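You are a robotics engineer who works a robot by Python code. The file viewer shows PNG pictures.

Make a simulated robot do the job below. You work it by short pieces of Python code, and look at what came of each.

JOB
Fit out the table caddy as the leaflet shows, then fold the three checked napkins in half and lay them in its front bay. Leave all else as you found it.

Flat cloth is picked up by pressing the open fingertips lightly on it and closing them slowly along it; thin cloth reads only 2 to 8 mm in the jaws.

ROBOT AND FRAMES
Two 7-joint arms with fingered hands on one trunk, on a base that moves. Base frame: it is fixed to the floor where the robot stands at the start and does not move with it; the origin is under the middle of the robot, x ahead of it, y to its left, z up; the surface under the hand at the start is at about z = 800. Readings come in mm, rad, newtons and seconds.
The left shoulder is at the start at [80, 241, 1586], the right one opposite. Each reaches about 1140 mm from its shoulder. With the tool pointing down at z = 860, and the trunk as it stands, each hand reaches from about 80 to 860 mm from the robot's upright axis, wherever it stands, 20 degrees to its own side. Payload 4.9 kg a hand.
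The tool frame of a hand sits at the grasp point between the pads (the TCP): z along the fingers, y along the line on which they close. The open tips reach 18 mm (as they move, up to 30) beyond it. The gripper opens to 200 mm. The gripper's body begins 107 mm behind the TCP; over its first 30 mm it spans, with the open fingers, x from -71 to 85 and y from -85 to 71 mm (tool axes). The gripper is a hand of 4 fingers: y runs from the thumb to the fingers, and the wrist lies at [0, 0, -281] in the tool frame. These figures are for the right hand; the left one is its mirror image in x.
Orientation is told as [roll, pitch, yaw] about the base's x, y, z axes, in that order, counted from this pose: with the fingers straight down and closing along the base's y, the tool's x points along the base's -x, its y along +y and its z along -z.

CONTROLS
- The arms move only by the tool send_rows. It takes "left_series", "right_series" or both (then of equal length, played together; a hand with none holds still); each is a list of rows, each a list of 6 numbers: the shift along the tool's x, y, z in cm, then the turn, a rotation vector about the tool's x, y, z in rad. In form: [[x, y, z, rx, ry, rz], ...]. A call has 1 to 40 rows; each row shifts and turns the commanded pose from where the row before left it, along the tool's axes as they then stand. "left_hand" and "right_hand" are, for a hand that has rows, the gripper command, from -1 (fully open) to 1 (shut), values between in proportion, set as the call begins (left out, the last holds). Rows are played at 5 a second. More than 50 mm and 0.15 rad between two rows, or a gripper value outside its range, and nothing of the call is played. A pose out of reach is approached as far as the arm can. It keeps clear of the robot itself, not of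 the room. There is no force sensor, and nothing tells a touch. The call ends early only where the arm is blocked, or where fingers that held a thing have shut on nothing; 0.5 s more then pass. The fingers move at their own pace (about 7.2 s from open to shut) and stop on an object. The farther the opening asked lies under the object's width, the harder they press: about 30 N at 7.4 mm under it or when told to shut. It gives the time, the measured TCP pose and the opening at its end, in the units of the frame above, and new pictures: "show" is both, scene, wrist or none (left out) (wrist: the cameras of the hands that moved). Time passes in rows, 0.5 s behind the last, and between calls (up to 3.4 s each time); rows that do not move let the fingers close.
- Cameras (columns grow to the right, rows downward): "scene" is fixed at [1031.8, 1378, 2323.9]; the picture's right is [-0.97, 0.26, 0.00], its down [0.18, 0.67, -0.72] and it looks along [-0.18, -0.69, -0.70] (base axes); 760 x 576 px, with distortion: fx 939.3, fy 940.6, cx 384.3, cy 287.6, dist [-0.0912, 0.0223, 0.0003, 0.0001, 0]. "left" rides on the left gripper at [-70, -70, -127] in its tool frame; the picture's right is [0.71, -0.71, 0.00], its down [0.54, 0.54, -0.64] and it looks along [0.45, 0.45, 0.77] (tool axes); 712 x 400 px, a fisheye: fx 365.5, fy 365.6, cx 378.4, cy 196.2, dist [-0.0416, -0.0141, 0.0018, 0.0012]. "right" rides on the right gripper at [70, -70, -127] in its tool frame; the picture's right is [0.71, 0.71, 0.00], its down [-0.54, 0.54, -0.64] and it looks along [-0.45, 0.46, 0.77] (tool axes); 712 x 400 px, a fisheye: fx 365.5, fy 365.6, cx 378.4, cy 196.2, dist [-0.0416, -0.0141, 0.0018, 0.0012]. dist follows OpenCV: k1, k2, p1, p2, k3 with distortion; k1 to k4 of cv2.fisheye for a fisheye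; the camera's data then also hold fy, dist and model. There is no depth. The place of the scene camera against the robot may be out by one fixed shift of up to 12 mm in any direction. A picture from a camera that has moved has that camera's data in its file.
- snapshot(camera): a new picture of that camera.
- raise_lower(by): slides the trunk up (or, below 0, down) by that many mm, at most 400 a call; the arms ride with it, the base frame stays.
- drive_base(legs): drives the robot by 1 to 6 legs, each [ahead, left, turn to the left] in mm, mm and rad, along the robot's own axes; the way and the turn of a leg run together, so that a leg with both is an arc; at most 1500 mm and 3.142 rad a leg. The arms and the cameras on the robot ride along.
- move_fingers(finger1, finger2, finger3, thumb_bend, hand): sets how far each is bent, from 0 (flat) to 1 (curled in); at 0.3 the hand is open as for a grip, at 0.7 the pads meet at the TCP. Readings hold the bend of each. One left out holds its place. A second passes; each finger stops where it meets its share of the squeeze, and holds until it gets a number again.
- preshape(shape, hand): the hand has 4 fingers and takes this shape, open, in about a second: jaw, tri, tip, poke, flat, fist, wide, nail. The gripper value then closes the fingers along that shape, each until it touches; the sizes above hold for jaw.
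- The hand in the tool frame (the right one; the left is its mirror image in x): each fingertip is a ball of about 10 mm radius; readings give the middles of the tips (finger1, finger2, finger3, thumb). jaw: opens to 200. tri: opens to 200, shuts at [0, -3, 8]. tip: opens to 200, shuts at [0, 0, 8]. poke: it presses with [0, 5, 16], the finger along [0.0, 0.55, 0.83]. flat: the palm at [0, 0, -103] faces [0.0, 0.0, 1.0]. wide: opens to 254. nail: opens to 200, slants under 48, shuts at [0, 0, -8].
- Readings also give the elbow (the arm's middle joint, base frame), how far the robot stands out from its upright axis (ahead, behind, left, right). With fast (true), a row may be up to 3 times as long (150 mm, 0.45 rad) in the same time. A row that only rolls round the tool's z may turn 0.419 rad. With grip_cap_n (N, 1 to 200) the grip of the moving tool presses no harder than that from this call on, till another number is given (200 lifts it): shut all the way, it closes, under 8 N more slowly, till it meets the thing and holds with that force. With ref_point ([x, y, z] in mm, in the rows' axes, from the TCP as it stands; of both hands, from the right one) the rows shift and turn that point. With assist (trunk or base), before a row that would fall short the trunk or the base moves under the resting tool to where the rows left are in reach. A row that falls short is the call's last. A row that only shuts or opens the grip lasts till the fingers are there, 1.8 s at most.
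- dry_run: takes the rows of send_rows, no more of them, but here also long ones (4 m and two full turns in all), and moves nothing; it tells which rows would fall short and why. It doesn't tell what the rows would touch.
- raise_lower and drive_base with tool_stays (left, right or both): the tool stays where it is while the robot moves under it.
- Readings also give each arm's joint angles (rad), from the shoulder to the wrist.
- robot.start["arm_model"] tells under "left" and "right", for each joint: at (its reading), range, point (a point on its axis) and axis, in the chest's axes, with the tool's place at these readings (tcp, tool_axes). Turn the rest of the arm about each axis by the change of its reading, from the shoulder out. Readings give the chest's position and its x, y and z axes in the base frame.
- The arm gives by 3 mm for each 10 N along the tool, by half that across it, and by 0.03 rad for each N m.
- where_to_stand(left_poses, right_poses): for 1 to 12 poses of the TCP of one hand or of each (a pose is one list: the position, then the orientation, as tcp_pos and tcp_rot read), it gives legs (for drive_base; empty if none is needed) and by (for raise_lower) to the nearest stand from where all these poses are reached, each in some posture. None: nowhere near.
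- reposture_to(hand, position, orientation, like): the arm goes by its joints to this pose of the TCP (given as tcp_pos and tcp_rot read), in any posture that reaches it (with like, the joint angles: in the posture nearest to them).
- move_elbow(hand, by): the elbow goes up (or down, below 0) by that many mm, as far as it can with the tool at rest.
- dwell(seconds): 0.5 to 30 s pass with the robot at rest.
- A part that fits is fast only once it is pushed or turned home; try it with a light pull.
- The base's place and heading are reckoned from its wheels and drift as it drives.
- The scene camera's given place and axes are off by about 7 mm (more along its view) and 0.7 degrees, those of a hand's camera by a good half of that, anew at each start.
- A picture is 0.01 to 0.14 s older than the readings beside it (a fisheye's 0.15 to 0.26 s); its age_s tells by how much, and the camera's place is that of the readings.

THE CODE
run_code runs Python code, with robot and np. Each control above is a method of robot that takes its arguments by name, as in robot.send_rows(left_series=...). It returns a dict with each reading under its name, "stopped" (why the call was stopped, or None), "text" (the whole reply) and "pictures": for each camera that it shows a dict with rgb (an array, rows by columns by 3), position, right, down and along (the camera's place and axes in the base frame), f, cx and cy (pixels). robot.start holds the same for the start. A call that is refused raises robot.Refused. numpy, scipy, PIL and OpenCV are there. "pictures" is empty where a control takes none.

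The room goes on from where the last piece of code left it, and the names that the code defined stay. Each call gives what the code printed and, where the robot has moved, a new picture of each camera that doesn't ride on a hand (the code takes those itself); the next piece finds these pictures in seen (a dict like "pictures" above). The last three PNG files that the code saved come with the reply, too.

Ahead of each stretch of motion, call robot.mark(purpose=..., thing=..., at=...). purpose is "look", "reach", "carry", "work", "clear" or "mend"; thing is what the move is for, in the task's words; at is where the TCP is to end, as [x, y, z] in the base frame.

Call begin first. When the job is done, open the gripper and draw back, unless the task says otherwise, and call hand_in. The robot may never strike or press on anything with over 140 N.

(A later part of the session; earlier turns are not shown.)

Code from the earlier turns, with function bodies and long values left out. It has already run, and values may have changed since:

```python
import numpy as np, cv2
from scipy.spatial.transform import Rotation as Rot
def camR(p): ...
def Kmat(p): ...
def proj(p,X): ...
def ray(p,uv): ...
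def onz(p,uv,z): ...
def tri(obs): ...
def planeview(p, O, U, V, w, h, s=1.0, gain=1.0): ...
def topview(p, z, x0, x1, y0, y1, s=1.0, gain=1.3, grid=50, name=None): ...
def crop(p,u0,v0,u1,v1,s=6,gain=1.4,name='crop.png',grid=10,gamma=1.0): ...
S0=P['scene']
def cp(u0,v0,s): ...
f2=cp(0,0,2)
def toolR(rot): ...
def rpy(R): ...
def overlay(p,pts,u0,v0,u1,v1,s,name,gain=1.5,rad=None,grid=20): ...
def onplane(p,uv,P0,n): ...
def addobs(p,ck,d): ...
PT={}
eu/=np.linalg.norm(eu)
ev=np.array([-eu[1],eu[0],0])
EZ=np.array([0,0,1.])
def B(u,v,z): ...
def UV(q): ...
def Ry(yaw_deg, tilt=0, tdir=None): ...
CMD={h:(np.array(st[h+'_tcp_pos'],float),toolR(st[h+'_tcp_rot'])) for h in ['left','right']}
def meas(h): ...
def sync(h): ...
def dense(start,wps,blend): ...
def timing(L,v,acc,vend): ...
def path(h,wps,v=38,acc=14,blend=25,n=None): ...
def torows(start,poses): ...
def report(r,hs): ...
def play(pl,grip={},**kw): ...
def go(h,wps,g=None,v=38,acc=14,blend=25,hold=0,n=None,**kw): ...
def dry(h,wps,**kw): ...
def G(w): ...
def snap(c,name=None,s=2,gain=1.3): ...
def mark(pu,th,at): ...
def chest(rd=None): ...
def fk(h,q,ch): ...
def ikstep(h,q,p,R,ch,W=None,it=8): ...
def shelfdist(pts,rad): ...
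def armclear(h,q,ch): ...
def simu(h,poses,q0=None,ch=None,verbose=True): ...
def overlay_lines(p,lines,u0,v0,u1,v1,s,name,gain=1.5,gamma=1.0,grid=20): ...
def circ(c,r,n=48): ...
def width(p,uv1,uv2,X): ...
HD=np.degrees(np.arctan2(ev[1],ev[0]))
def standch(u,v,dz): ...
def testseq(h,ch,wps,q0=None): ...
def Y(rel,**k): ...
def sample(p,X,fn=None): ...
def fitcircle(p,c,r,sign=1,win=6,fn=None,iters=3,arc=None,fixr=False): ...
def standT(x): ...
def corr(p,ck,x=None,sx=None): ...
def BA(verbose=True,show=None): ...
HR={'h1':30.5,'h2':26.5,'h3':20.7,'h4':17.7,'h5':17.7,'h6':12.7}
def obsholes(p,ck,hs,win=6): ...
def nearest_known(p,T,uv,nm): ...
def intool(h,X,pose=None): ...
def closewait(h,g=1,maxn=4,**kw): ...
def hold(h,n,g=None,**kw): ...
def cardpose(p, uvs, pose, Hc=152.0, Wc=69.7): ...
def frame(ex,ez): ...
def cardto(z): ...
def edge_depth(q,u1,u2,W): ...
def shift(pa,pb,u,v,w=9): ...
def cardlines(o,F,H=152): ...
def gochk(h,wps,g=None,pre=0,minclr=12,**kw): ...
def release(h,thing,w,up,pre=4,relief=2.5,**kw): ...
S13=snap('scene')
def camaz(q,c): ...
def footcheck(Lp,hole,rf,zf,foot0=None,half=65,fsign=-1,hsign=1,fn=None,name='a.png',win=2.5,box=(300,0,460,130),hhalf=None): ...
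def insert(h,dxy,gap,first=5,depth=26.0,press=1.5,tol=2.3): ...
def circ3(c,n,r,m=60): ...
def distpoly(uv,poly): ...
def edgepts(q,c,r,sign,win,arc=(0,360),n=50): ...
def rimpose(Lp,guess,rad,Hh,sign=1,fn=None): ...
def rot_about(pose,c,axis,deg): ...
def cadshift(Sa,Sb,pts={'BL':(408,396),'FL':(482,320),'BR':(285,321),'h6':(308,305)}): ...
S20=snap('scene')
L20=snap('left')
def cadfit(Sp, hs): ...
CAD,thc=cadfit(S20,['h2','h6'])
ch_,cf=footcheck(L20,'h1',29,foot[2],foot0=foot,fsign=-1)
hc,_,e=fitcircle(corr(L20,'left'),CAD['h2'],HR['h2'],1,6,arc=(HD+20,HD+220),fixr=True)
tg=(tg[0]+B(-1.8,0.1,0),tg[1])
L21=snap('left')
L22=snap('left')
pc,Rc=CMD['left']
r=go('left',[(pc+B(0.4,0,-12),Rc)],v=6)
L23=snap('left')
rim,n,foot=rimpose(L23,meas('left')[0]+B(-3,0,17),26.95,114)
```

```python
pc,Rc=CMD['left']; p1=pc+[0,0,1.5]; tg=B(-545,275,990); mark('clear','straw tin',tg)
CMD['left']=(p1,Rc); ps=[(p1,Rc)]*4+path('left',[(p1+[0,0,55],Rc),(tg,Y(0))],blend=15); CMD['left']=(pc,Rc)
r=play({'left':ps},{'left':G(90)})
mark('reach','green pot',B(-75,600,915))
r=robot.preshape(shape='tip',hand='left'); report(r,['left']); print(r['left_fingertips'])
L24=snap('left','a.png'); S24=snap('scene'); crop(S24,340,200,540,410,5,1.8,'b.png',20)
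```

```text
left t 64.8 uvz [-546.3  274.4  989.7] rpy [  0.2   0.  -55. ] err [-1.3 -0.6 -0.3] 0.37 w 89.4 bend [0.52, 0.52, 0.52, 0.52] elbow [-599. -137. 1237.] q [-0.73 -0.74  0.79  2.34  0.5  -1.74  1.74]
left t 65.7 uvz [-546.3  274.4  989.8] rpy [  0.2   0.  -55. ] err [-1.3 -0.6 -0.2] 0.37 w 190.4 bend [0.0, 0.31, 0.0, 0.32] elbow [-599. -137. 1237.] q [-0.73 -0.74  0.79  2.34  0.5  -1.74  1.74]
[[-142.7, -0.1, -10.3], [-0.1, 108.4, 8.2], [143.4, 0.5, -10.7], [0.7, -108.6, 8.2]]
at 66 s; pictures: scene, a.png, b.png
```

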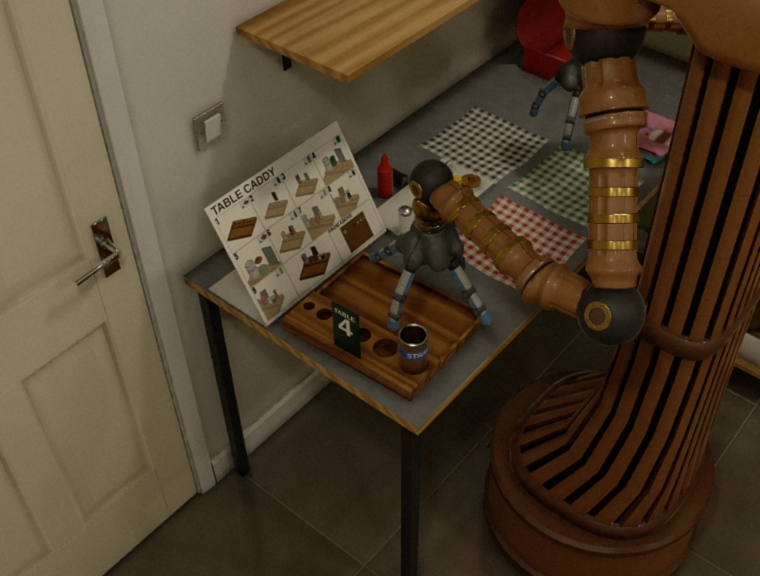

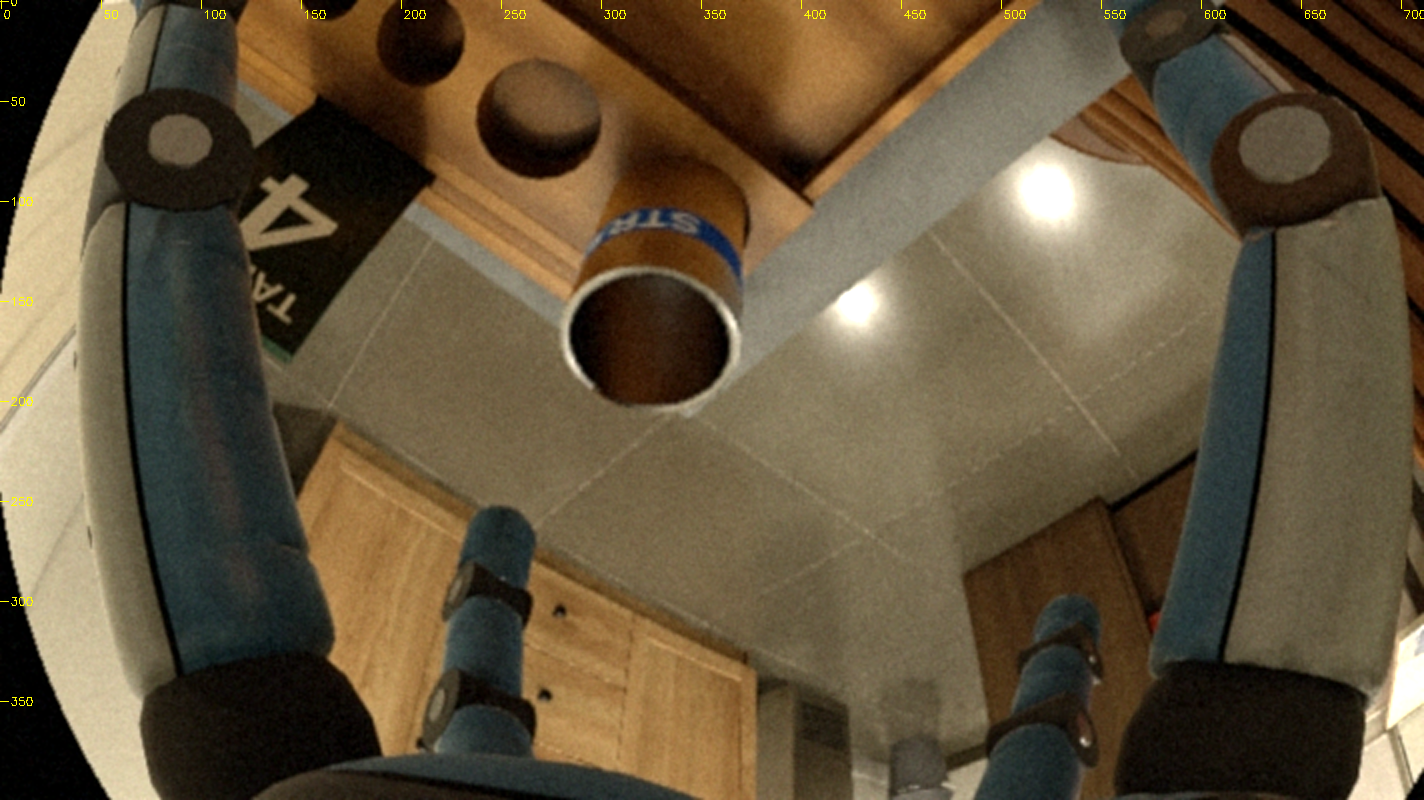

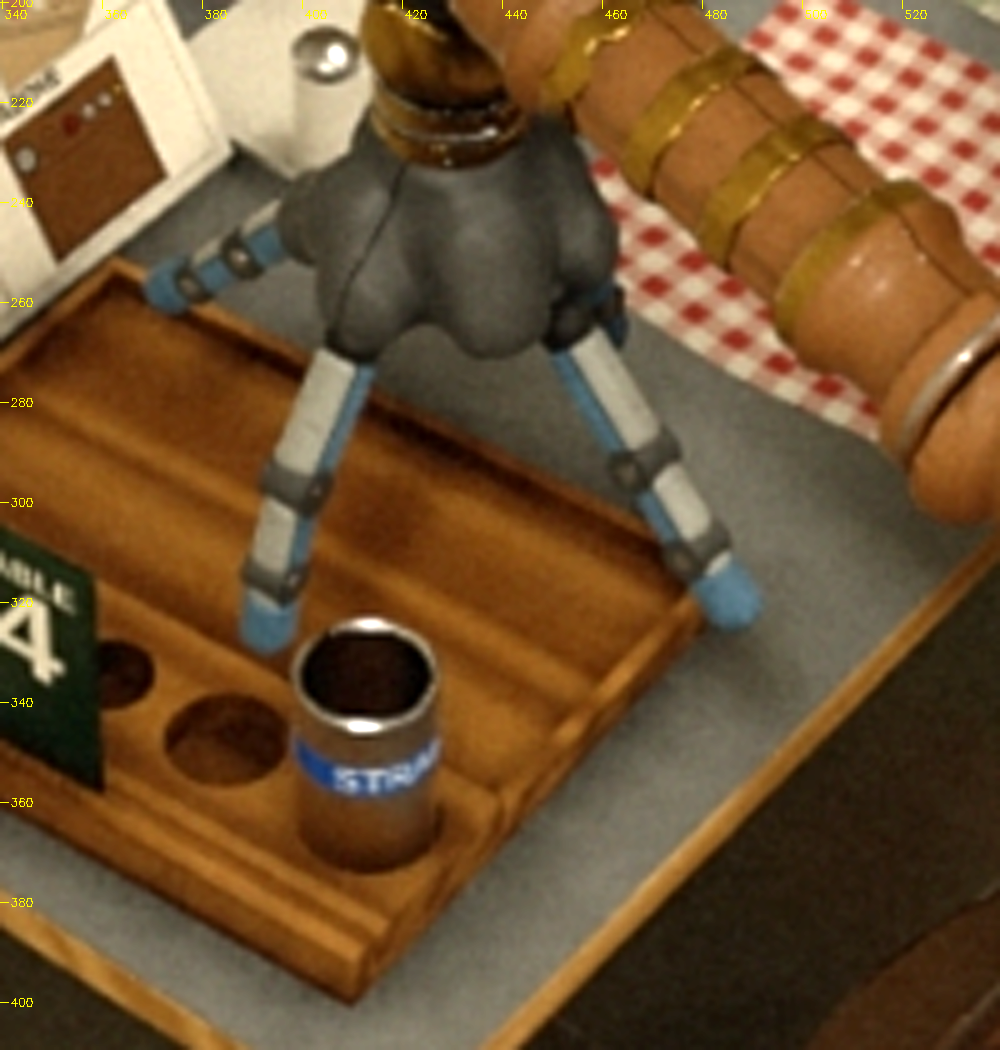

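```python
L24=snap('left'); q=corr(L24,'left'); p_,R_=meas('left')
for h in ['h2','h3']:
    hc,r_,e=fitcircle(q,CAD[h],HR[h],1,4); print(h,UV(hc-CAD[h]).round(1),round(r_,1),round(e,2))
rim,n,foot=rimpose(L24,CAD['h1']+[0,0,88],26.95,114)
FT=np.array([[10,59,-44,34,-7],[37,74,-47,57,-9],[53,82,-50,72,-12],[75,90,-57,87,-18],[85,90,-60,92,-22],[110,90,-60,104,-22]],float)
def fingerline(rt):
    if rt is None: K=np.array([[58,-109],[96,-65],[122,-35],[143,-10.]])
    else:
        m=[np.interp(rt,FT[:,0],FT[:,i]) for i in range(1,5)]; K=np.array([[58,-109],m[:2],m[2:],[rt,8]])
    s=np.linspace(0,1,7)[:-1,None]; return np.vstack([K[i]+s*(K[i+1]-K[i]) for i in range(3)]+[K[3:]])
def handpts(h,rts):
    sx=-1 if h=='left' else 1; P_=[];Rr=[];Nm=[]
    for nm,d,rt in zip(['f1','f2','f3','th'],[(sx,0),(0,1),(-sx,0),(0,-1)],rts):
        L=fingerline(rt); P_.append(np.c_[L[:,0]*d[0],L[:,0]*d[1],L[:,1]]); rr=np.full(len(L),12.); rr[-3:]=10.5; Rr.append(rr); Nm+=[nm]*len(L)
    t=np.linspace(0,2*np.pi,12,endpoint=False)
    P_.append(np.r_[np.c_[45*np.cos(t),45*np.sin(t),0*t-128],[[0,0,-128],[sx*70,-70,-130],[sx*45,-45,-160],[0,0,-200],[0,0,-240],[0,0,-281]]]); Rr.append(np.r_[[25]*13,22,15,35,35,42]); Nm+=['palm']*13+['cam','cam','wrist','wrist','wrist']
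    return np.vstack(P_),np.concatenate(Rr),Nm
def d_cyl(c,r,z0,z1): return lambda X:np.hypot(np.maximum(np.linalg.norm(X[:,:2]-np.array(c)[:2],axis=1)-r,0),np.maximum(np.maximum(X[:,2]-z1,z0-X[:,2]),0))
def d_box(c,F,hs): return lambda X:np.linalg.norm(np.maximum(np.abs((X-c)@F)-hs,0),axis=1)
FUV=np.c_[eu,ev,EZ]
def obstacles():
    ea=CAD['h6']-CAD['h1']; ea[2]=0; ea/=np.linalg.norm(ea); eb=np.cross(ea,EZ); F=np.c_[eb,ea,EZ]
    s=(CAD['s_l']+CAD['s_r'])/2; mid=s+eb*53
    el=B(0,.59,1); el/=np.linalg.norm(el)
    O={'card':d_box(s*[1,1,0]+[0,0,881],F,[2.5,35,77]),'block':d_box((s+eb*41)*[1,1,0]+[0,0,815],F,[60,173,15.7]),
       'frontwall':d_box((s+eb*266)*[1,1,0]+[0,0,810],F,[4,173,11.5]),'wallL':d_box((s+eb*180-ea*169)*[1,1,0]+[0,0,810],F,[90,4,11.5]),'wallR':d_box((s+eb*180+ea*171)*[1,1,0]+[0,0,810],F,[90,4,11.5]),
       'table':d_box(B(0,513,785),FUV,[716,351,15]),'leaflet':d_box(B(-499,600,802)+el*150,np.c_[eu,np.cross(el,eu),el],[211,3,152]),
       'wall':d_box(B(0,983,1000),FUV,[2000,100,1000]),'shelf':d_box(B(200,725,1316),FUV,[655,170,18]),'holder':d_box(B(-13,643,810),FUV,[36,10,9])}
    for k,(c,r,z1) in ITEMS.items(): O[k]=d_cyl(c,r,790,z1)
    return O
ITEMS={'tin':(CAD['h1'],29.3,919),'pot':(PT['pot'],25.5,867),'lid':(PT['lid'],26,817),'knob':(PT['lid'],7,834),'ket':(PT['ket'],19,905),'nozzle':(PT['ket'],9,930),'salt':(PT['salt'],16.5,884),'must':(PT['must'],11.3,881)}
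def clear(h,p,R,rts,skip=(),top=3,O=None):
    P_,Rr,Nm=handpts(h,rts); X=P_@R.T+p; out=[]
    for k,f in (O or obstacles()).items():
        if k in skip: continue
        d=f(X)-Rr; i=d.argmin(); out.append((round(float(d[i]),1),k,Nm[i]))
    return sorted(out)[:top]
def Rtip(rel,tilt):
    R=Y(rel); return Rot.from_rotvec(R[:,1]*np.radians(tilt)).as_matrix()@R
def best(h,pt,rts,rels,tilts,skip=(),k=4):
    O=obstacles(); res=[]
    for rel in rels:
        for t in tilts:
            R=Rtip(rel,t); c=clear(h,pt-R[:,2]*8,R,rts,skip,3,O); res.append((c[0][0],rel,t,c))
    res.sort(key=lambda x:-x[0])
    for x in res[:k]: print(x[1:])
def at(h,z): return CAD[h]*[1,1,0]+[0,0,z]
print('pot'); best('left',at('h2',860),[None,41,None,41],range(-40,45,5),range(-18,19,3),skip=['pot'])
print('lid'); best('left',at('h2',883),[None,23,None,23],range(-40,45,5),range(-18,19,3),skip=['pot'])
```

```text
h2 [1.  0.5 0. ] 27.1 0.19
h3 [0.8 0.4 0. ] 21.0 0.18
rim [-608.   263.1  917.1] tilt [ 1.7 -0.1] 0.16 foot [-611.3  263.3  803.2]
pot
(20, 12, [(3.3, 'card', 'palm'), (4.5, 'tin', 'f3'), (6.7, 'block', 'f1')])
(20, 9, [(2.7, 'tin', 'f3'), (7.1, 'card', 'palm'), (14.2, 'block', 'f1')])
(15, 12, [(1.8, 'tin', 'f3'), (5.3, 'card', 'palm'), (6.7, 'block', 'f1')])
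(20, 6, [(1.2, 'tin', 'f3'), (7.5, 'card', 'f1'), (18.8, 'block', 'f2')])
lid
(15, 9, [(16.1, 'card', 'f2'), (16.4, 'tin', 'f3'), (37.2, 'block', 'f1')])
(15, 6, [(13.8, 'tin', 'f3'), (16.6, 'card', 'f1'), (41.8, 'block', 'f2')])
(15, 12, [(12.4, 'card', 'f2'), (19.2, 'tin', 'f3'), (29.7, 'block', 'f1')])
(10, 6, [(11.8, 'tin', 'f3'), (14.8, 'card', 'f2'), (41.8, 'block', 'f2')])
at 66 s; pictures: none, as the robot has not moved
```

```python
Rp=Rtip(18,8); pot=PT['pot'].copy(); pp=pot*[1,1,0]+[0,0,857]
print(clear('left',pp-Rp[:,2]*8,Rp,[None,48,None,48],skip=['pot'],top=4))
def sweep(h,wps,rts,skip=(),**kw):
    O=obstacles(); cs=[(clear(h,p,R,rts,skip,1,O)[0],UV(p).round().tolist()) for p,R in path(h,wps,**kw)]
    print('sweep min',min(cs))
hov=pp-Rp[:,2]*8+[0,0,42]
wp=[(B(-300,400,985),Rtip(10,4)),(hov+B(-10,-40,40),Rp),(hov,Rp)]
sweep('left',wp,[None,70,None,70],v=15)
print(UV(meas('right')[0]))
```

```text
[(31.3, 'holder', 'th'), (36.4, 'ket', 'f1'), (37.5, 'must', 'f2'), (44.4, 'table', 'f1')]
sweep min ((15.2, 'nozzle', 'f1'), [-116.0, 539.0, 952.0])
[165.43421896 358.74631593 995.7       ]
at 66 s; pictures: none, as the robot has not moved
```

```python
wp=[(B(-300,400,990),Rtip(10,4)),(hov+B(10,-45,48),Rp),(hov,Rp)]
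sweep('left',wp,[None,70,None,70],v=15)
mark('reach','green pot',hov); r=gochk('left',wp,g=G(74)); print(r['left_fingertips'])
```

```text
sweep min ((13.2, 'shelf', 'wrist'), [-130.0, 514.0, 964.0])
sim rows 20 clr 14 err 0.026
left t 69.2 uvz [-241.8  438.8  980. ] rpy [ -0.1   4.9 -42.8] err [-166.1 -162.9   73.1] 6.81 w 74.0 bend [0.0, 0.55, 0.0, 0.55] elbow [-443.  113. 1144.] q [-1.86 -0.16  1.4   1.99  0.24 -2.01  2.34]
[[-142.9, -0.5, -9.5], [-0.5, 45.6, 8.9], [139.6, 0.4, -8.5], [-0.5, -46.4, 8.6]]
at 69 s; pictures: scene
```

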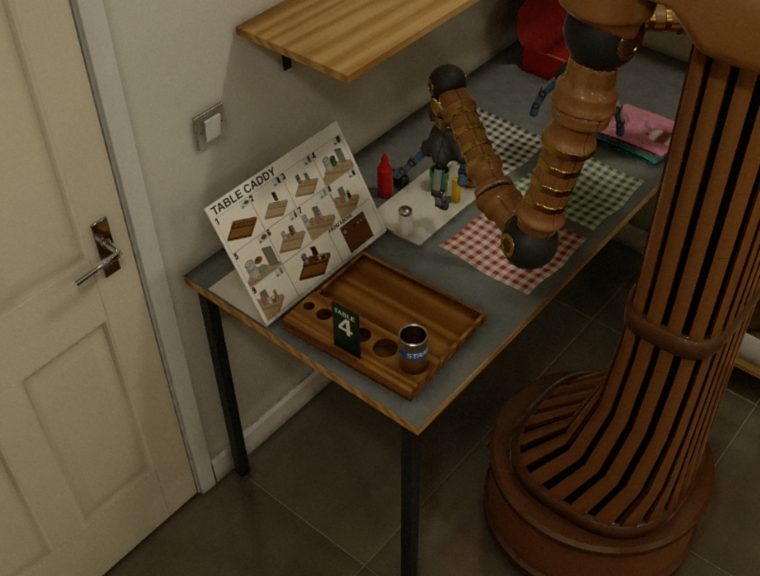

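```python
L25=snap('left','a.png'); q=corr(L25,'left'); grn=lambda im:im[...,1]-im[...,0]
c_,r_,e=fitcircle(q,PT['pot'],23,1,2.5); print(UV(c_).round(1),r_,e)
overlay_lines(q,[circ(PT['pot'],25),circ(PT['pot'],22.5),circ(PT['pot']*[1,1,0]+[0,0,803],25)],290,0,470,190,6,'b.png',1.4)
```

```text
[-74.8 600.1 866. ] 21.680428884612862 0.7187677921310929
at 69 s; pictures: a.png, b.png
```

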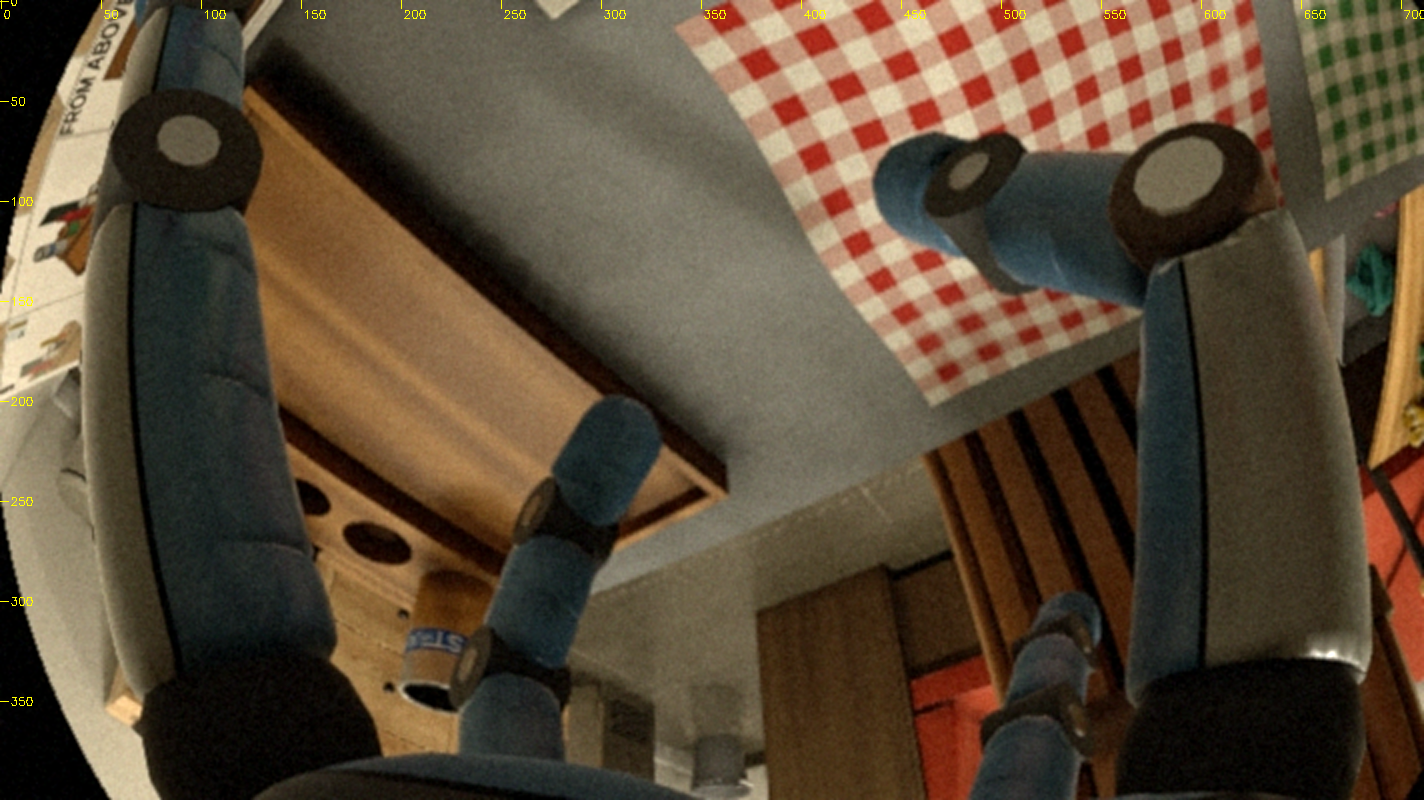

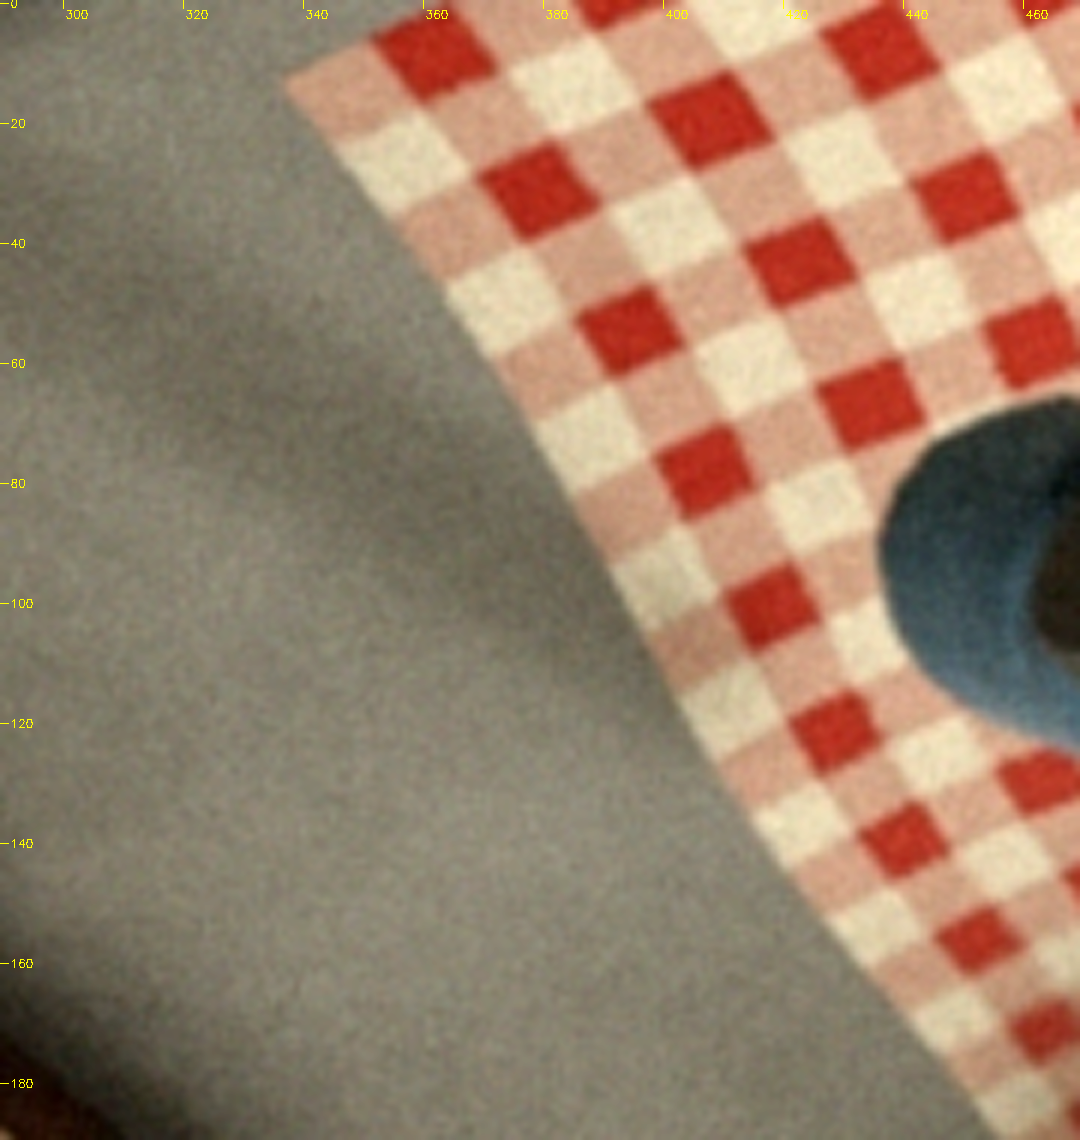

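```python
print({k:v for k,v in r.items() if not k.startswith(('left_','right_')) and k not in('pictures','text')})
print(r['text'][-700:])
sync('left')
for wp in [[(B(-170,490,945),Rtip(14,5)),(hov+B(0,-30,18),Rp),(hov,Rp)]]:
    sweep('left',wp,[None,48,None,48],v=15); _=simu('left',path('left',wp)); dry('left',wp)
```

```text
{'stopped': None, 'time': 69.2, 'left hand out of reach, approached as far as the arm can': 'row 11 (row 11: joint 1, 6 at its end (1 is at the shoulder); short by 13.0 mm and 0.017 rad)', "left joints allow a turn about the tool's z of": [5.236, -0.698], 'trunk travel left (down, up)': [-604.0, 236.0], 'robot x, y, heading': [111.2, 109.0, -0.95], 'stands out': [620.0, 300.0, 370.0, 670.0], 'chest position': [109.9, 102.1, 1585.9], 'chest axes': [[0.584, -0.8117, -0.0021], [0.8117, 0.584, 0.0009], [0.0005, -0.0022, 1.0]]}
 13.0 mm and 0.017 rad)
right_tcp_pos: [72.0, -388.3, 995.7]
right_tcp_rot: [0.007, 0.0, -2.222]
right_grip_width: 200.0
right_shape: jaw
right_bend: [0.3, 0.3, 0.3, 0.3]
right_fingertips: [[108.8, 0.6, 7.9], [0.1, 109.8, 8.7], [-108.8, -0.2, 8.2], [0.0, -109.9, 8.1]]
right_joint angles: [1.744, 0.915, -2.217, 2.285, 0.679, -1.604, 0.454]
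right_elbow: [-330.0, -277.0, 1293.0]
left joints allow a turn about the tool's z of: [5.236, -0.698]
trunk travel left (down, up): [-604.0, 236.0]
robot x, y, heading: [111.2, 109.0, -0.95]
stands out: [620.0, 300.0, 370.0, 670.0]
chest position: [109.9, 102.1, 1585.9]
chest axes: [[0.584, -0.8117, -0.0021], [0.8117, 0.584, 0.0009], [0.0005, -0.0022, 1.0]]
sweep min ((13.5, 'nozzle', 'f1'), [-119.0, 534.0, 934.0])
[-237.  442.  978.] [-1.86 -0.12  1.42  1.97  0.19 -2.01  2.29] 0.0046 elb [-426.  107. 1142.] clr 60
[-224.  451.  971.] [-1.74  0.15  1.48  1.92 -0.12 -2.01  2.  ] 0.0 elb [-315.   83. 1145.] clr 51
[-202.  467.  961.] [-1.6   0.23  1.37  1.84 -0.2  -1.96  1.97] 0.0 elb [-281.   92. 1152.] clr 44
[-176.  486.  948.] [-1.5   0.31  1.3   1.74 -0.28 -1.9   1.95] 0.0 elb [-246.  106. 1164.] clr 41
[-150.  508.  941.] [-1.4   0.4   1.24  1.64 -0.35 -1.85  1.94] 0.0 elb [-215.  126. 1179.] clr 39
[-124.  530.  935.] [-1.31  0.48  1.19  1.52 -0.41 -1.81  1.95] 0.0001 elb [-188.  150. 1197.] clr 42
[-99. 551. 930.] [-1.23  0.56  1.15  1.4  -0.45 -1.76  1.97] 0.0 elb [-169.  175. 1215.] clr 46
[-82. 570. 924.] [-1.16  0.61  1.12  1.29 -0.49 -1.71  1.99] 0.0 elb [-157.  198. 1231.] clr 49
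[-76. 587. 916.] [-1.1   0.65  1.1   1.2  -0.51 -1.67  1.99] 0.0 elb [-154.  217. 1241.] clr 51
[-76. 598. 909.] [-1.06  0.67  1.09  1.15 -0.53 -1.64  1.99] 0.0 elb [-155.  230. 1247.] clr 52
[-76. 602. 907.] [-1.05  0.68  1.09  1.13 -0.53 -1.63  1.99] 0.0 elb [-155.  235. 1249.] clr 53
every row is in reach
left fingertips at the last pose, as now bent (base frame): [[524.0, -533.0, 899.0], [436.0, -410.0, 901.0], [299.0, -365.0, 936.0], [381.0, -485.0, 901.0]]
at 69 s; pictures: scene
```

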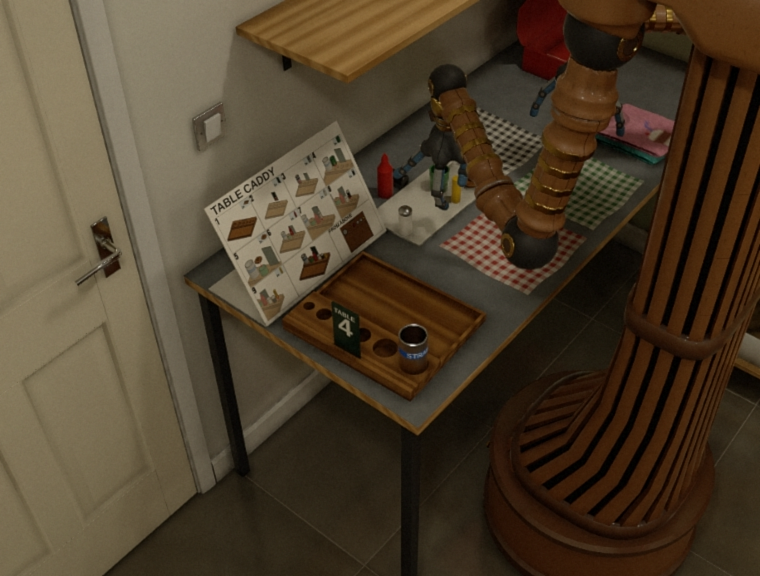

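```python
def play(pl,grip={},**kw):
    n=max(len(x) for x in pl.values()); pl={h:list(x)+[x[-1]]*(n-len(x)) for h,x in pl.items()}
    for i in range(0,n,40):
        args={}
        for h,x in pl.items():
            args[h+'_series']=torows(CMD[h],x[i:i+40])
            if h in grip and i==0: args[h+'_hand']=float(grip[h])
        r=robot.send_rows(**args,**kw)
        for h,x in pl.items(): CMD[h]=x[i:i+40][-1]
        report(r,pl.keys())
        bad=[k for k in r if 'out of reach' in k]
        if r['stopped'] or bad:
            for h in pl: sync(h)
            raise RuntimeError(str(r['stopped'])+str([r[k] for k in bad]))
    return r
def drychk(pl):
    n=max(len(x) for x in pl.values()); pl={h:list(x)+[x[-1]]*(n-len(x)) for h,x in pl.items()}
    r=robot.dry_run(**{h+'_series':torows(CMD[h],x[:40]) for h,x in pl.items()})
    if 'every row is in reach' not in r['text']: raise RuntimeError(r['text'])
def gochk(h,wps,g=None,pre=0,minclr=12,**kw):
    pk={k:kw.pop(k) for k in ['v','acc','blend','n'] if k in kw}; hold_=kw.pop('hold',0)
    ps=[CMD[h]]*pre+path(h,wps,**pk); ps+=[ps[-1]]*hold_
    o=simu(h,ps,verbose=False); c=min(x[3] for x in o); e=max(x[1] for x in o)
    print('sim rows',len(ps),'clr',round(c),'err',round(e,3))
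    if c<minclr: raise RuntimeError('too near the shelf')
    drychk({h:ps})
    return play({h:ps},{} if g is None else {h:g},**kw)
mark('reach','green pot',hov+[0,0,10])
r=gochk('left',[(B(-170,490,950),Rtip(14,5)),(hov+B(0,-30,26),Rp),(hov+[0,0,10],Rp)])
```

```text
sim rows 10 clr 33 err 0.005
left t 72.4 uvz [-75.1 601.9 918.7] rpy [ -0.1   7.7 -36.6] err [0.6 0.2 1.8] 0.36 w 74.0 bend [0.0, 0.55, 0.0, 0.55] elbow [-171.  229. 1236.] q [-1.03  0.62  0.98  1.19 -0.44 -1.68  2.04]
at 72 s; pictures: scene
```

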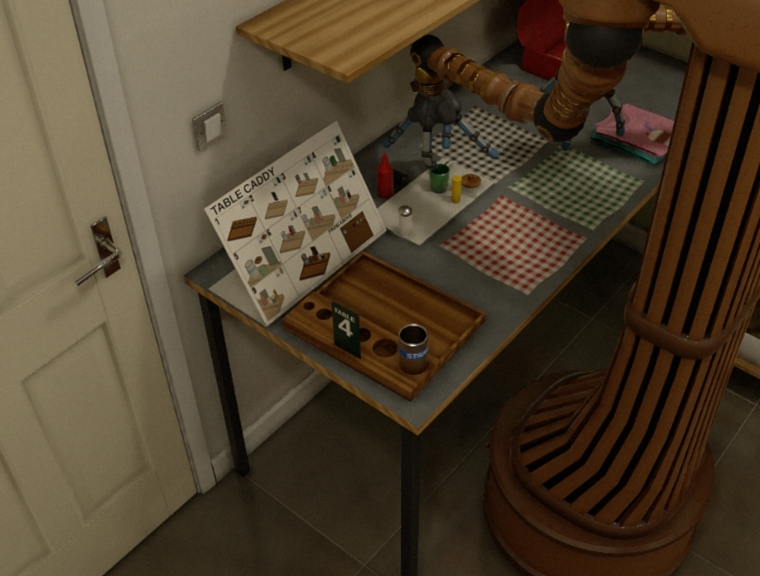

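```python
L25=snap('left','a.png'); q=corr(L25,'left')
c_,r_,e=fitcircle(q,PT['pot'],23,1,2.5); print(UV(c_).round(1),r_,e)
overlay_lines(q,[circ(PT['pot'],25),circ(PT['pot'],22.5),circ(PT['pot']*[1,1,0]+[0,0,803],25)],290,0,470,190,6,'b.png',1.4)
```

```text
[-75.5 598.7 866. ] 22.914230592307405 0.012317833185669258
at 72 s; pictures: a.png, b.png
```

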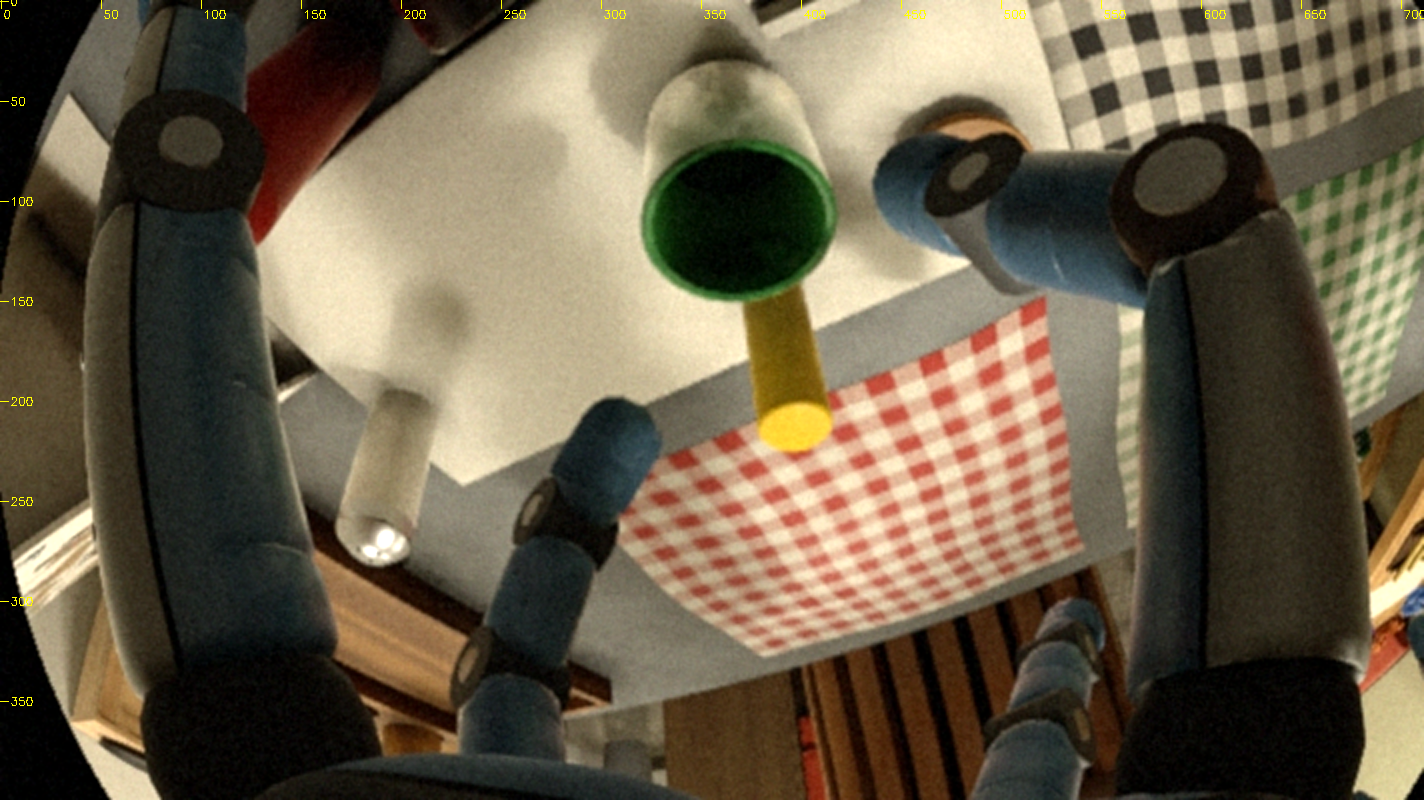

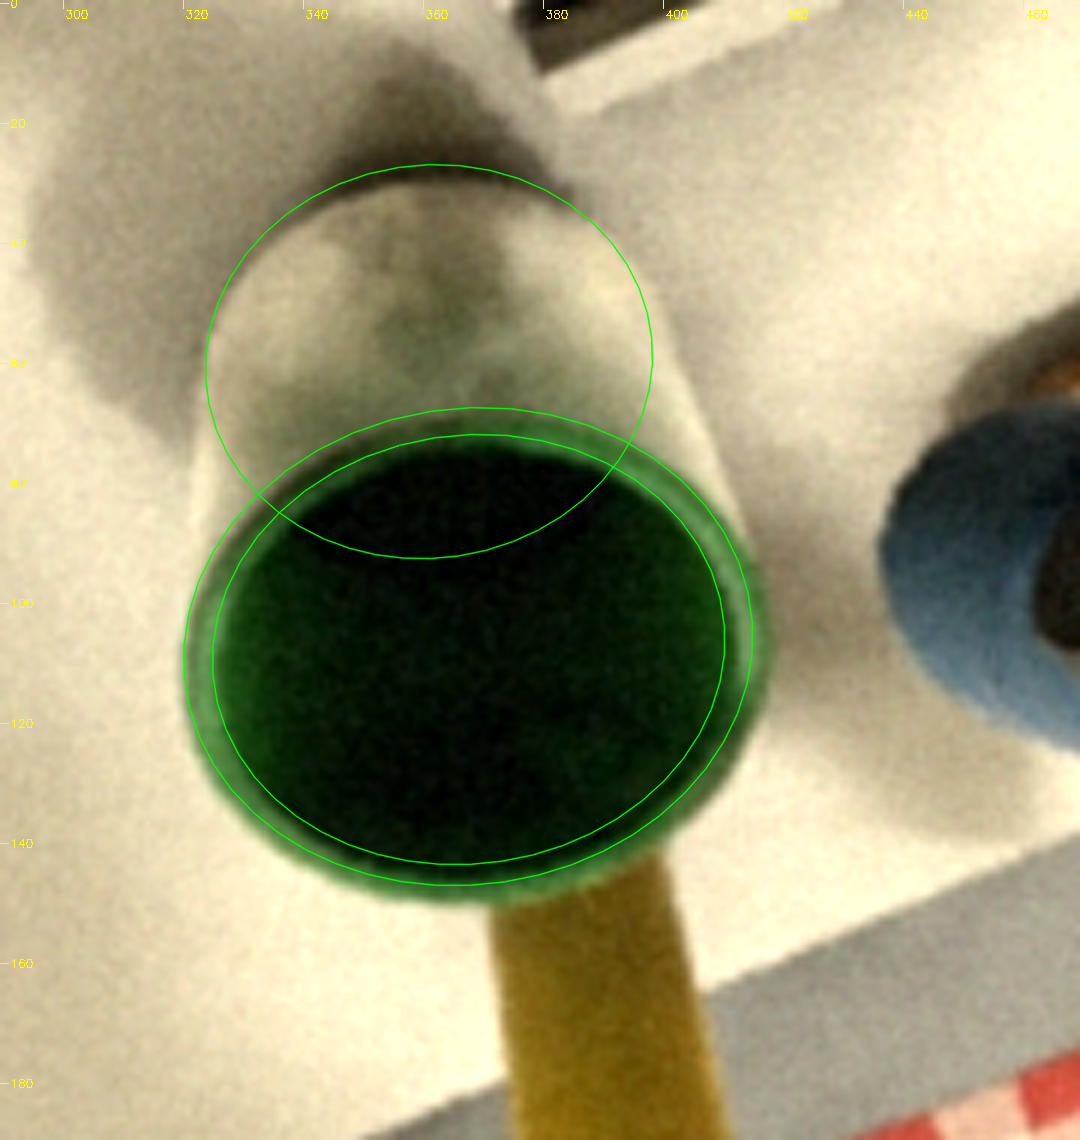

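```python
addobs(L25,'left',{'pot':proj(q,c_)[0],'must':f2(795,426),'redBR':f2(1046,298),'redFR':f2(1083,549),'redFL':f2(764,657),'matFL':f2(465,484)})
BA(show=['pot','must','salt','ket','lid','tin','h1','h2','h6','redBR','redFR','redFL','matFL'])
q=corr(L25,'left'); c_,r_,e=fitcircle(q,PT['pot'],23,1,2.5); print(UV(c_).round(1),r_,e)
CAD,thc=cadfit(S24,['h2','h5','h6']); print({h:UV(v).round(1) for h,v in CAD.items()})
q=corr(L24,'left')
for h in ['h2','h3']:
    hc,r_,e=fitcircle(q,CAD[h],HR[h],1,4); print(h,UV(hc-CAD[h]).round(1),round(r_,1),round(e,2))
```

```text
{'scene': array([ 4.8047,  7.6864,  0.4514,  0.0001,  0.0063, -0.0074]), 'left': array([ 0.7769,  0.4509, 10.0668,  0.0106,  0.0015, -0.001 ]), 'right': array([ 0.4637, -0.2407, -2.2419, -0.0029, -0.0009,  0.0033])} [1.9344 1.3491 0.0015]
pot [-75.1 599.8 867.1] [('s', 0.1, 1.1)]
must [-91.3 534.1 880.1] []
salt [-267.8  559.   873.9] [('l', -1.0, -0.3)]
ket [-177.9  698.2  929. ] []
lid [ -7.9 546.9 816.3] []
tin [-242.5  626.   917.1] []
h1 [-619.5  262.1  831.1] []
h2 [-622.   337.2  830.9] []
h6 [-628.7  550.6  830.9] []
redBR [ 11.9 463.  800.8] [('l', -0.3, -1.0)]
redFR [  3.4 203.1 800.4] []
redFL [-255.4  206.2  800.3] []
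matFL [-282.7  501.3  803.9] []
[-75.1 599.6 867.1] 22.789934213404944 0.10010229739859078
h2 [12.1  0.2 -0.3] 0.37
h5 [ 9.3  0.5 -0.3] 0.29
h6 [ 8.7  0.1 -0.3] 0.2
{'h1': array([-606.1,  262.5,  831.1]), 'h2': array([-609.9,  337.5,  830.9]), 'h3': array([-613.1,  401.6,  830.9]), 'h4': array([-615.6,  455.7,  830.8]), 'h5': array([-618.1,  506.7,  830.9]), 'h6': array([-620. ,  550.8,  830.9]), 's_l': array([-663.4,  358.4,  830.8]), 's_r': array([-667.2,  431.3,  830.9]), 'cFR': array([-399.5,  583.7,  822. ]), 'cML': array([-561.8,  226.3,  830.6]), 'cBR': array([-687.2,  568.7,  830.9])}
h2 [0.2 0.1 0. ] 27.1 0.19
h3 [0.1 0.  0. ] 21.0 0.18
at 72 s; pictures: none, as the robot has not moved
```

```python
def err(h): return meas(h)[0]-CMD[h][0]
pp=PT['pot']*[1,1,0]+[0,0,858]; tg=pp-Rp[:,2]*8-err('left')
mark('reach','green pot',tg); r=gochk('left',[(tg,Rp)],v=20,g=G(68))
print(UV(meas('left')[0]+meas('left')[1][:,2]*8-pp).round(1))
tg=pp-Rp[:,2]*8-err('left')
r=play({'left':[(tg,Rp)]*6},{'left':1},grip_cap_n=8); print(r['left_fingertips'])
L26=snap('left','a.png'); pose26=meas('left')
rim,n,foot=rimpose(L26,PT['pot'],22.8,64)
```

```text
sim rows 5 clr 52 err 0.0
left t 73.9 uvz [-75.7 601.  865.7] rpy [ -0.1   7.7 -36.6] err [0.2 0.3 1.6] 0.36 w 67.6 bend [0.0, 0.57, 0.0, 0.57] elbow [-181.  238. 1235.] q [-0.99  0.62  0.97  1.04 -0.44 -1.56  2.06]
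[-0.3  0.2 -0.2]
left t 76.8 uvz [-75.7 600.7 866.1] rpy [ -0.1   7.7 -36.6] err [-0.   0.2  1.7] 0.36 w 49.2 bend [0.26, 0.61, 0.26, 0.6] elbow [-180.  237. 1234.] q [-0.99  0.61  0.97  1.05 -0.44 -1.56  2.06]
[[-116.2, 0.0, 6.3], [-0.5, 33.9, 6.8], [116.0, -0.2, 5.4], [0.0, -32.4, 7.9]]
rim [-75.8 600.3 868.9] tilt [-0.   0.5] 0.26 foot [-75.7 599.8 804.9]
at 77 s; pictures: scene, a.png
```

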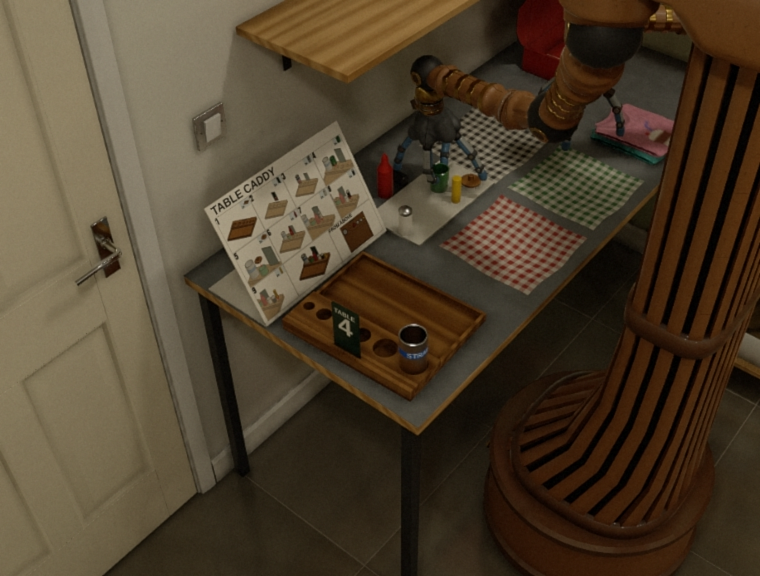

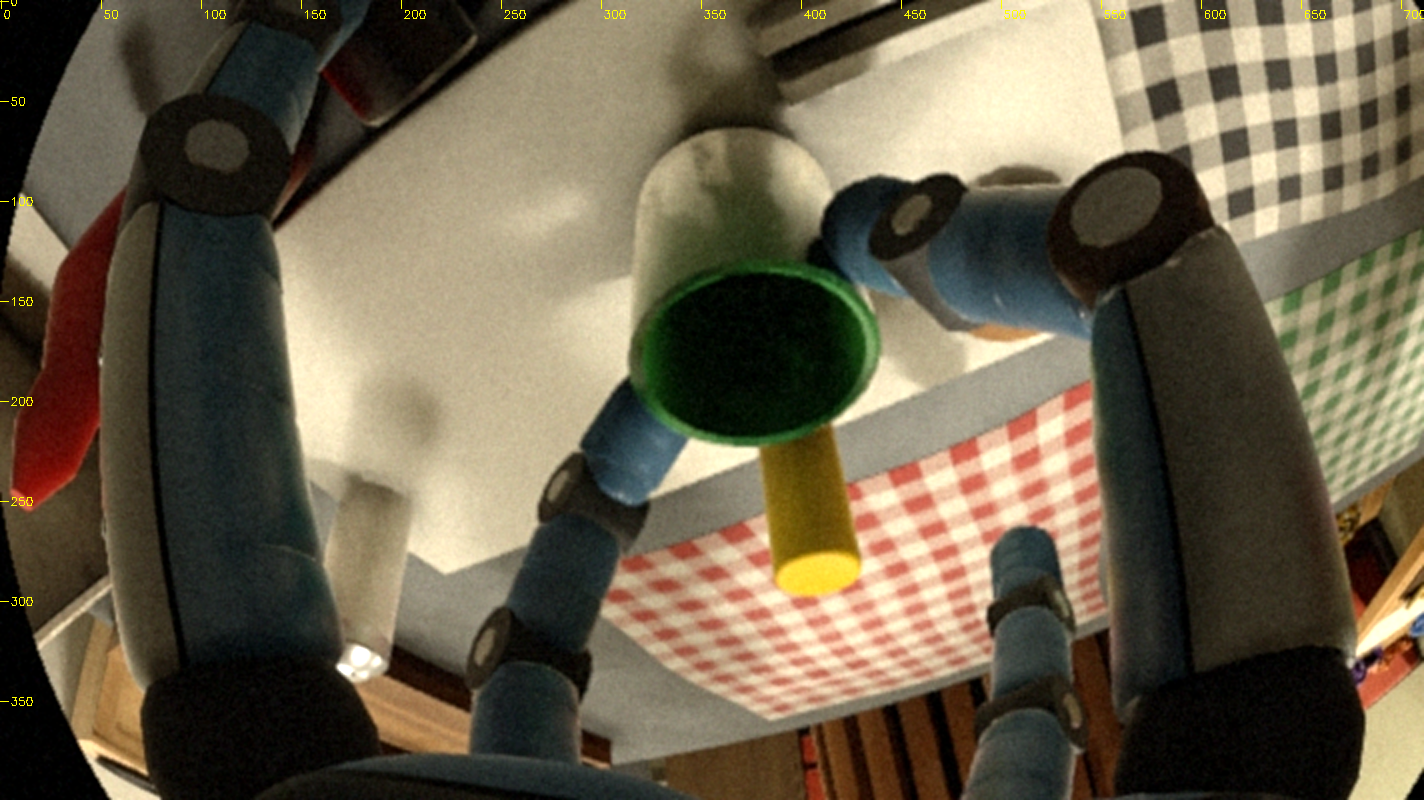

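```python
r=robot.snapshot(camera='left'); print(r['text'][:900]); L27=r['pictures']['left']; crop(L27,0,0,712,400,2,1.3,'a.png',50)
```

```text
taken
at 77 s; pictures: a.png
```

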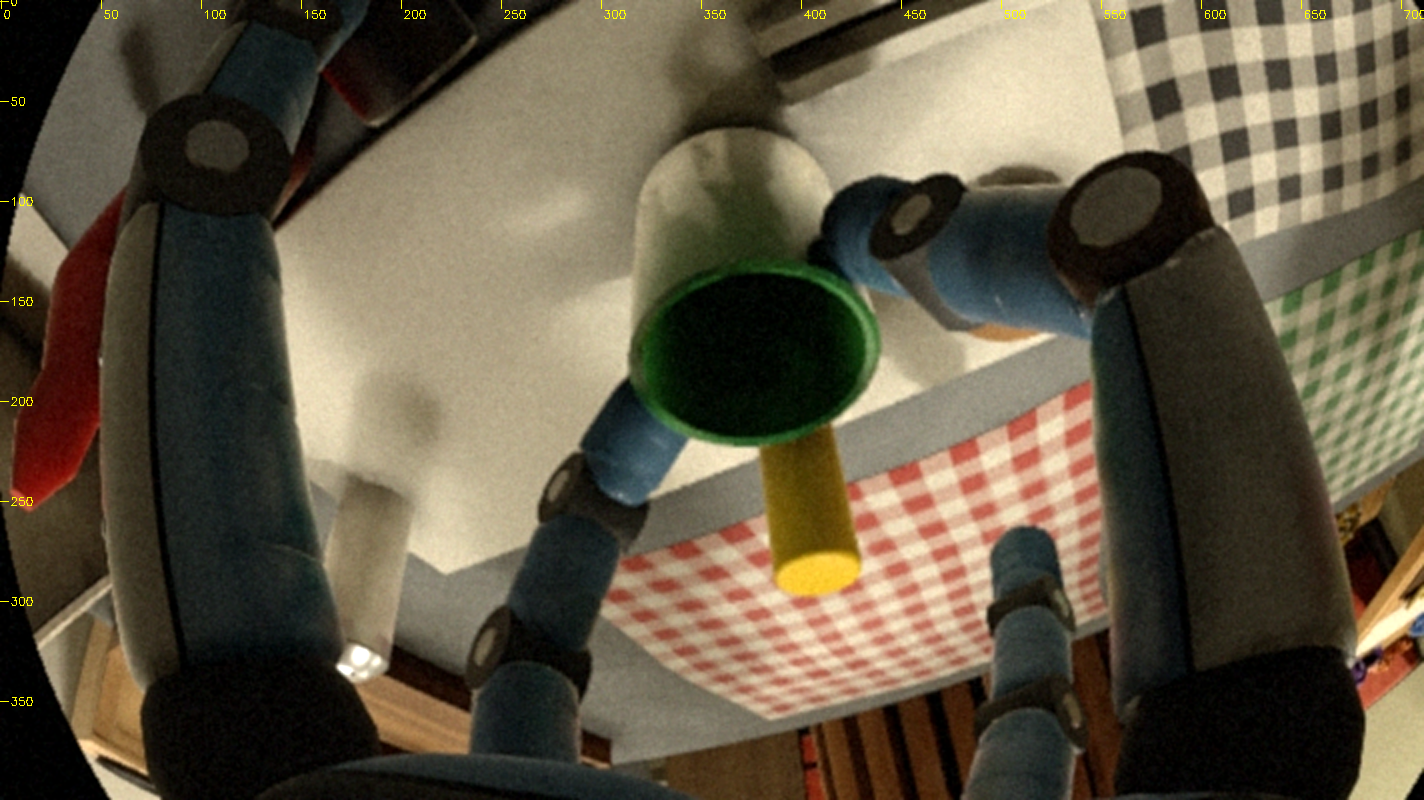

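```python
def fingers(h,**kw):
    r=robot.move_fingers(hand=h,**kw); report(r,[h]); print(r[h+'_fingertips']); return r
r=fingers('left',finger1=0.0,finger3=0.0)
pc,Rc=CMD['left']; mark('carry','green pot',pc+[0,0,30])
r=go('left',[(pc+[0,0,30],Rc)],v=14); print(r['left_fingertips'])
L28=snap('left','a.png'); rim,n,foot=rimpose(L28,PT['pot']+[0,0,31],22.8,65)
```

```text
left t 77.8 uvz [-75.6 600.6 866. ] rpy [ -0.1   7.7 -36.6] err [0.  0.2 1.6] 0.36 w 114.4 bend [0.2, 0.61, 0.23, 0.6] elbow [-180.  237. 1234.] q [-0.99  0.61  0.97  1.05 -0.44 -1.56  2.06]
[[-125.5, -0.3, 1.2], [-0.5, 33.9, 6.8], [119.8, 0.2, 3.4], [0.0, -32.4, 7.9]]
left t 79.0 uvz [-75.8 600.5 896.4] rpy [ -0.1   7.7 -36.6] err [-0.2  0.1  2. ] 0.36 w 115.6 bend [0.19, 0.61, 0.23, 0.6] elbow [-176.  230. 1234.] q [-1.02  0.61  0.97  1.14 -0.43 -1.64  2.05]
[[-125.8, -0.1, 1.2], [-0.5, 33.9, 6.8], [119.8, 0.2, 3.4], [0.0, -32.4, 7.9]]
rim [-75.7 600.4 899.2] tilt [-0.4  0.7] 0.26 foot [-75.3 599.6 834.3]
at 79 s; pictures: scene, a.png
```

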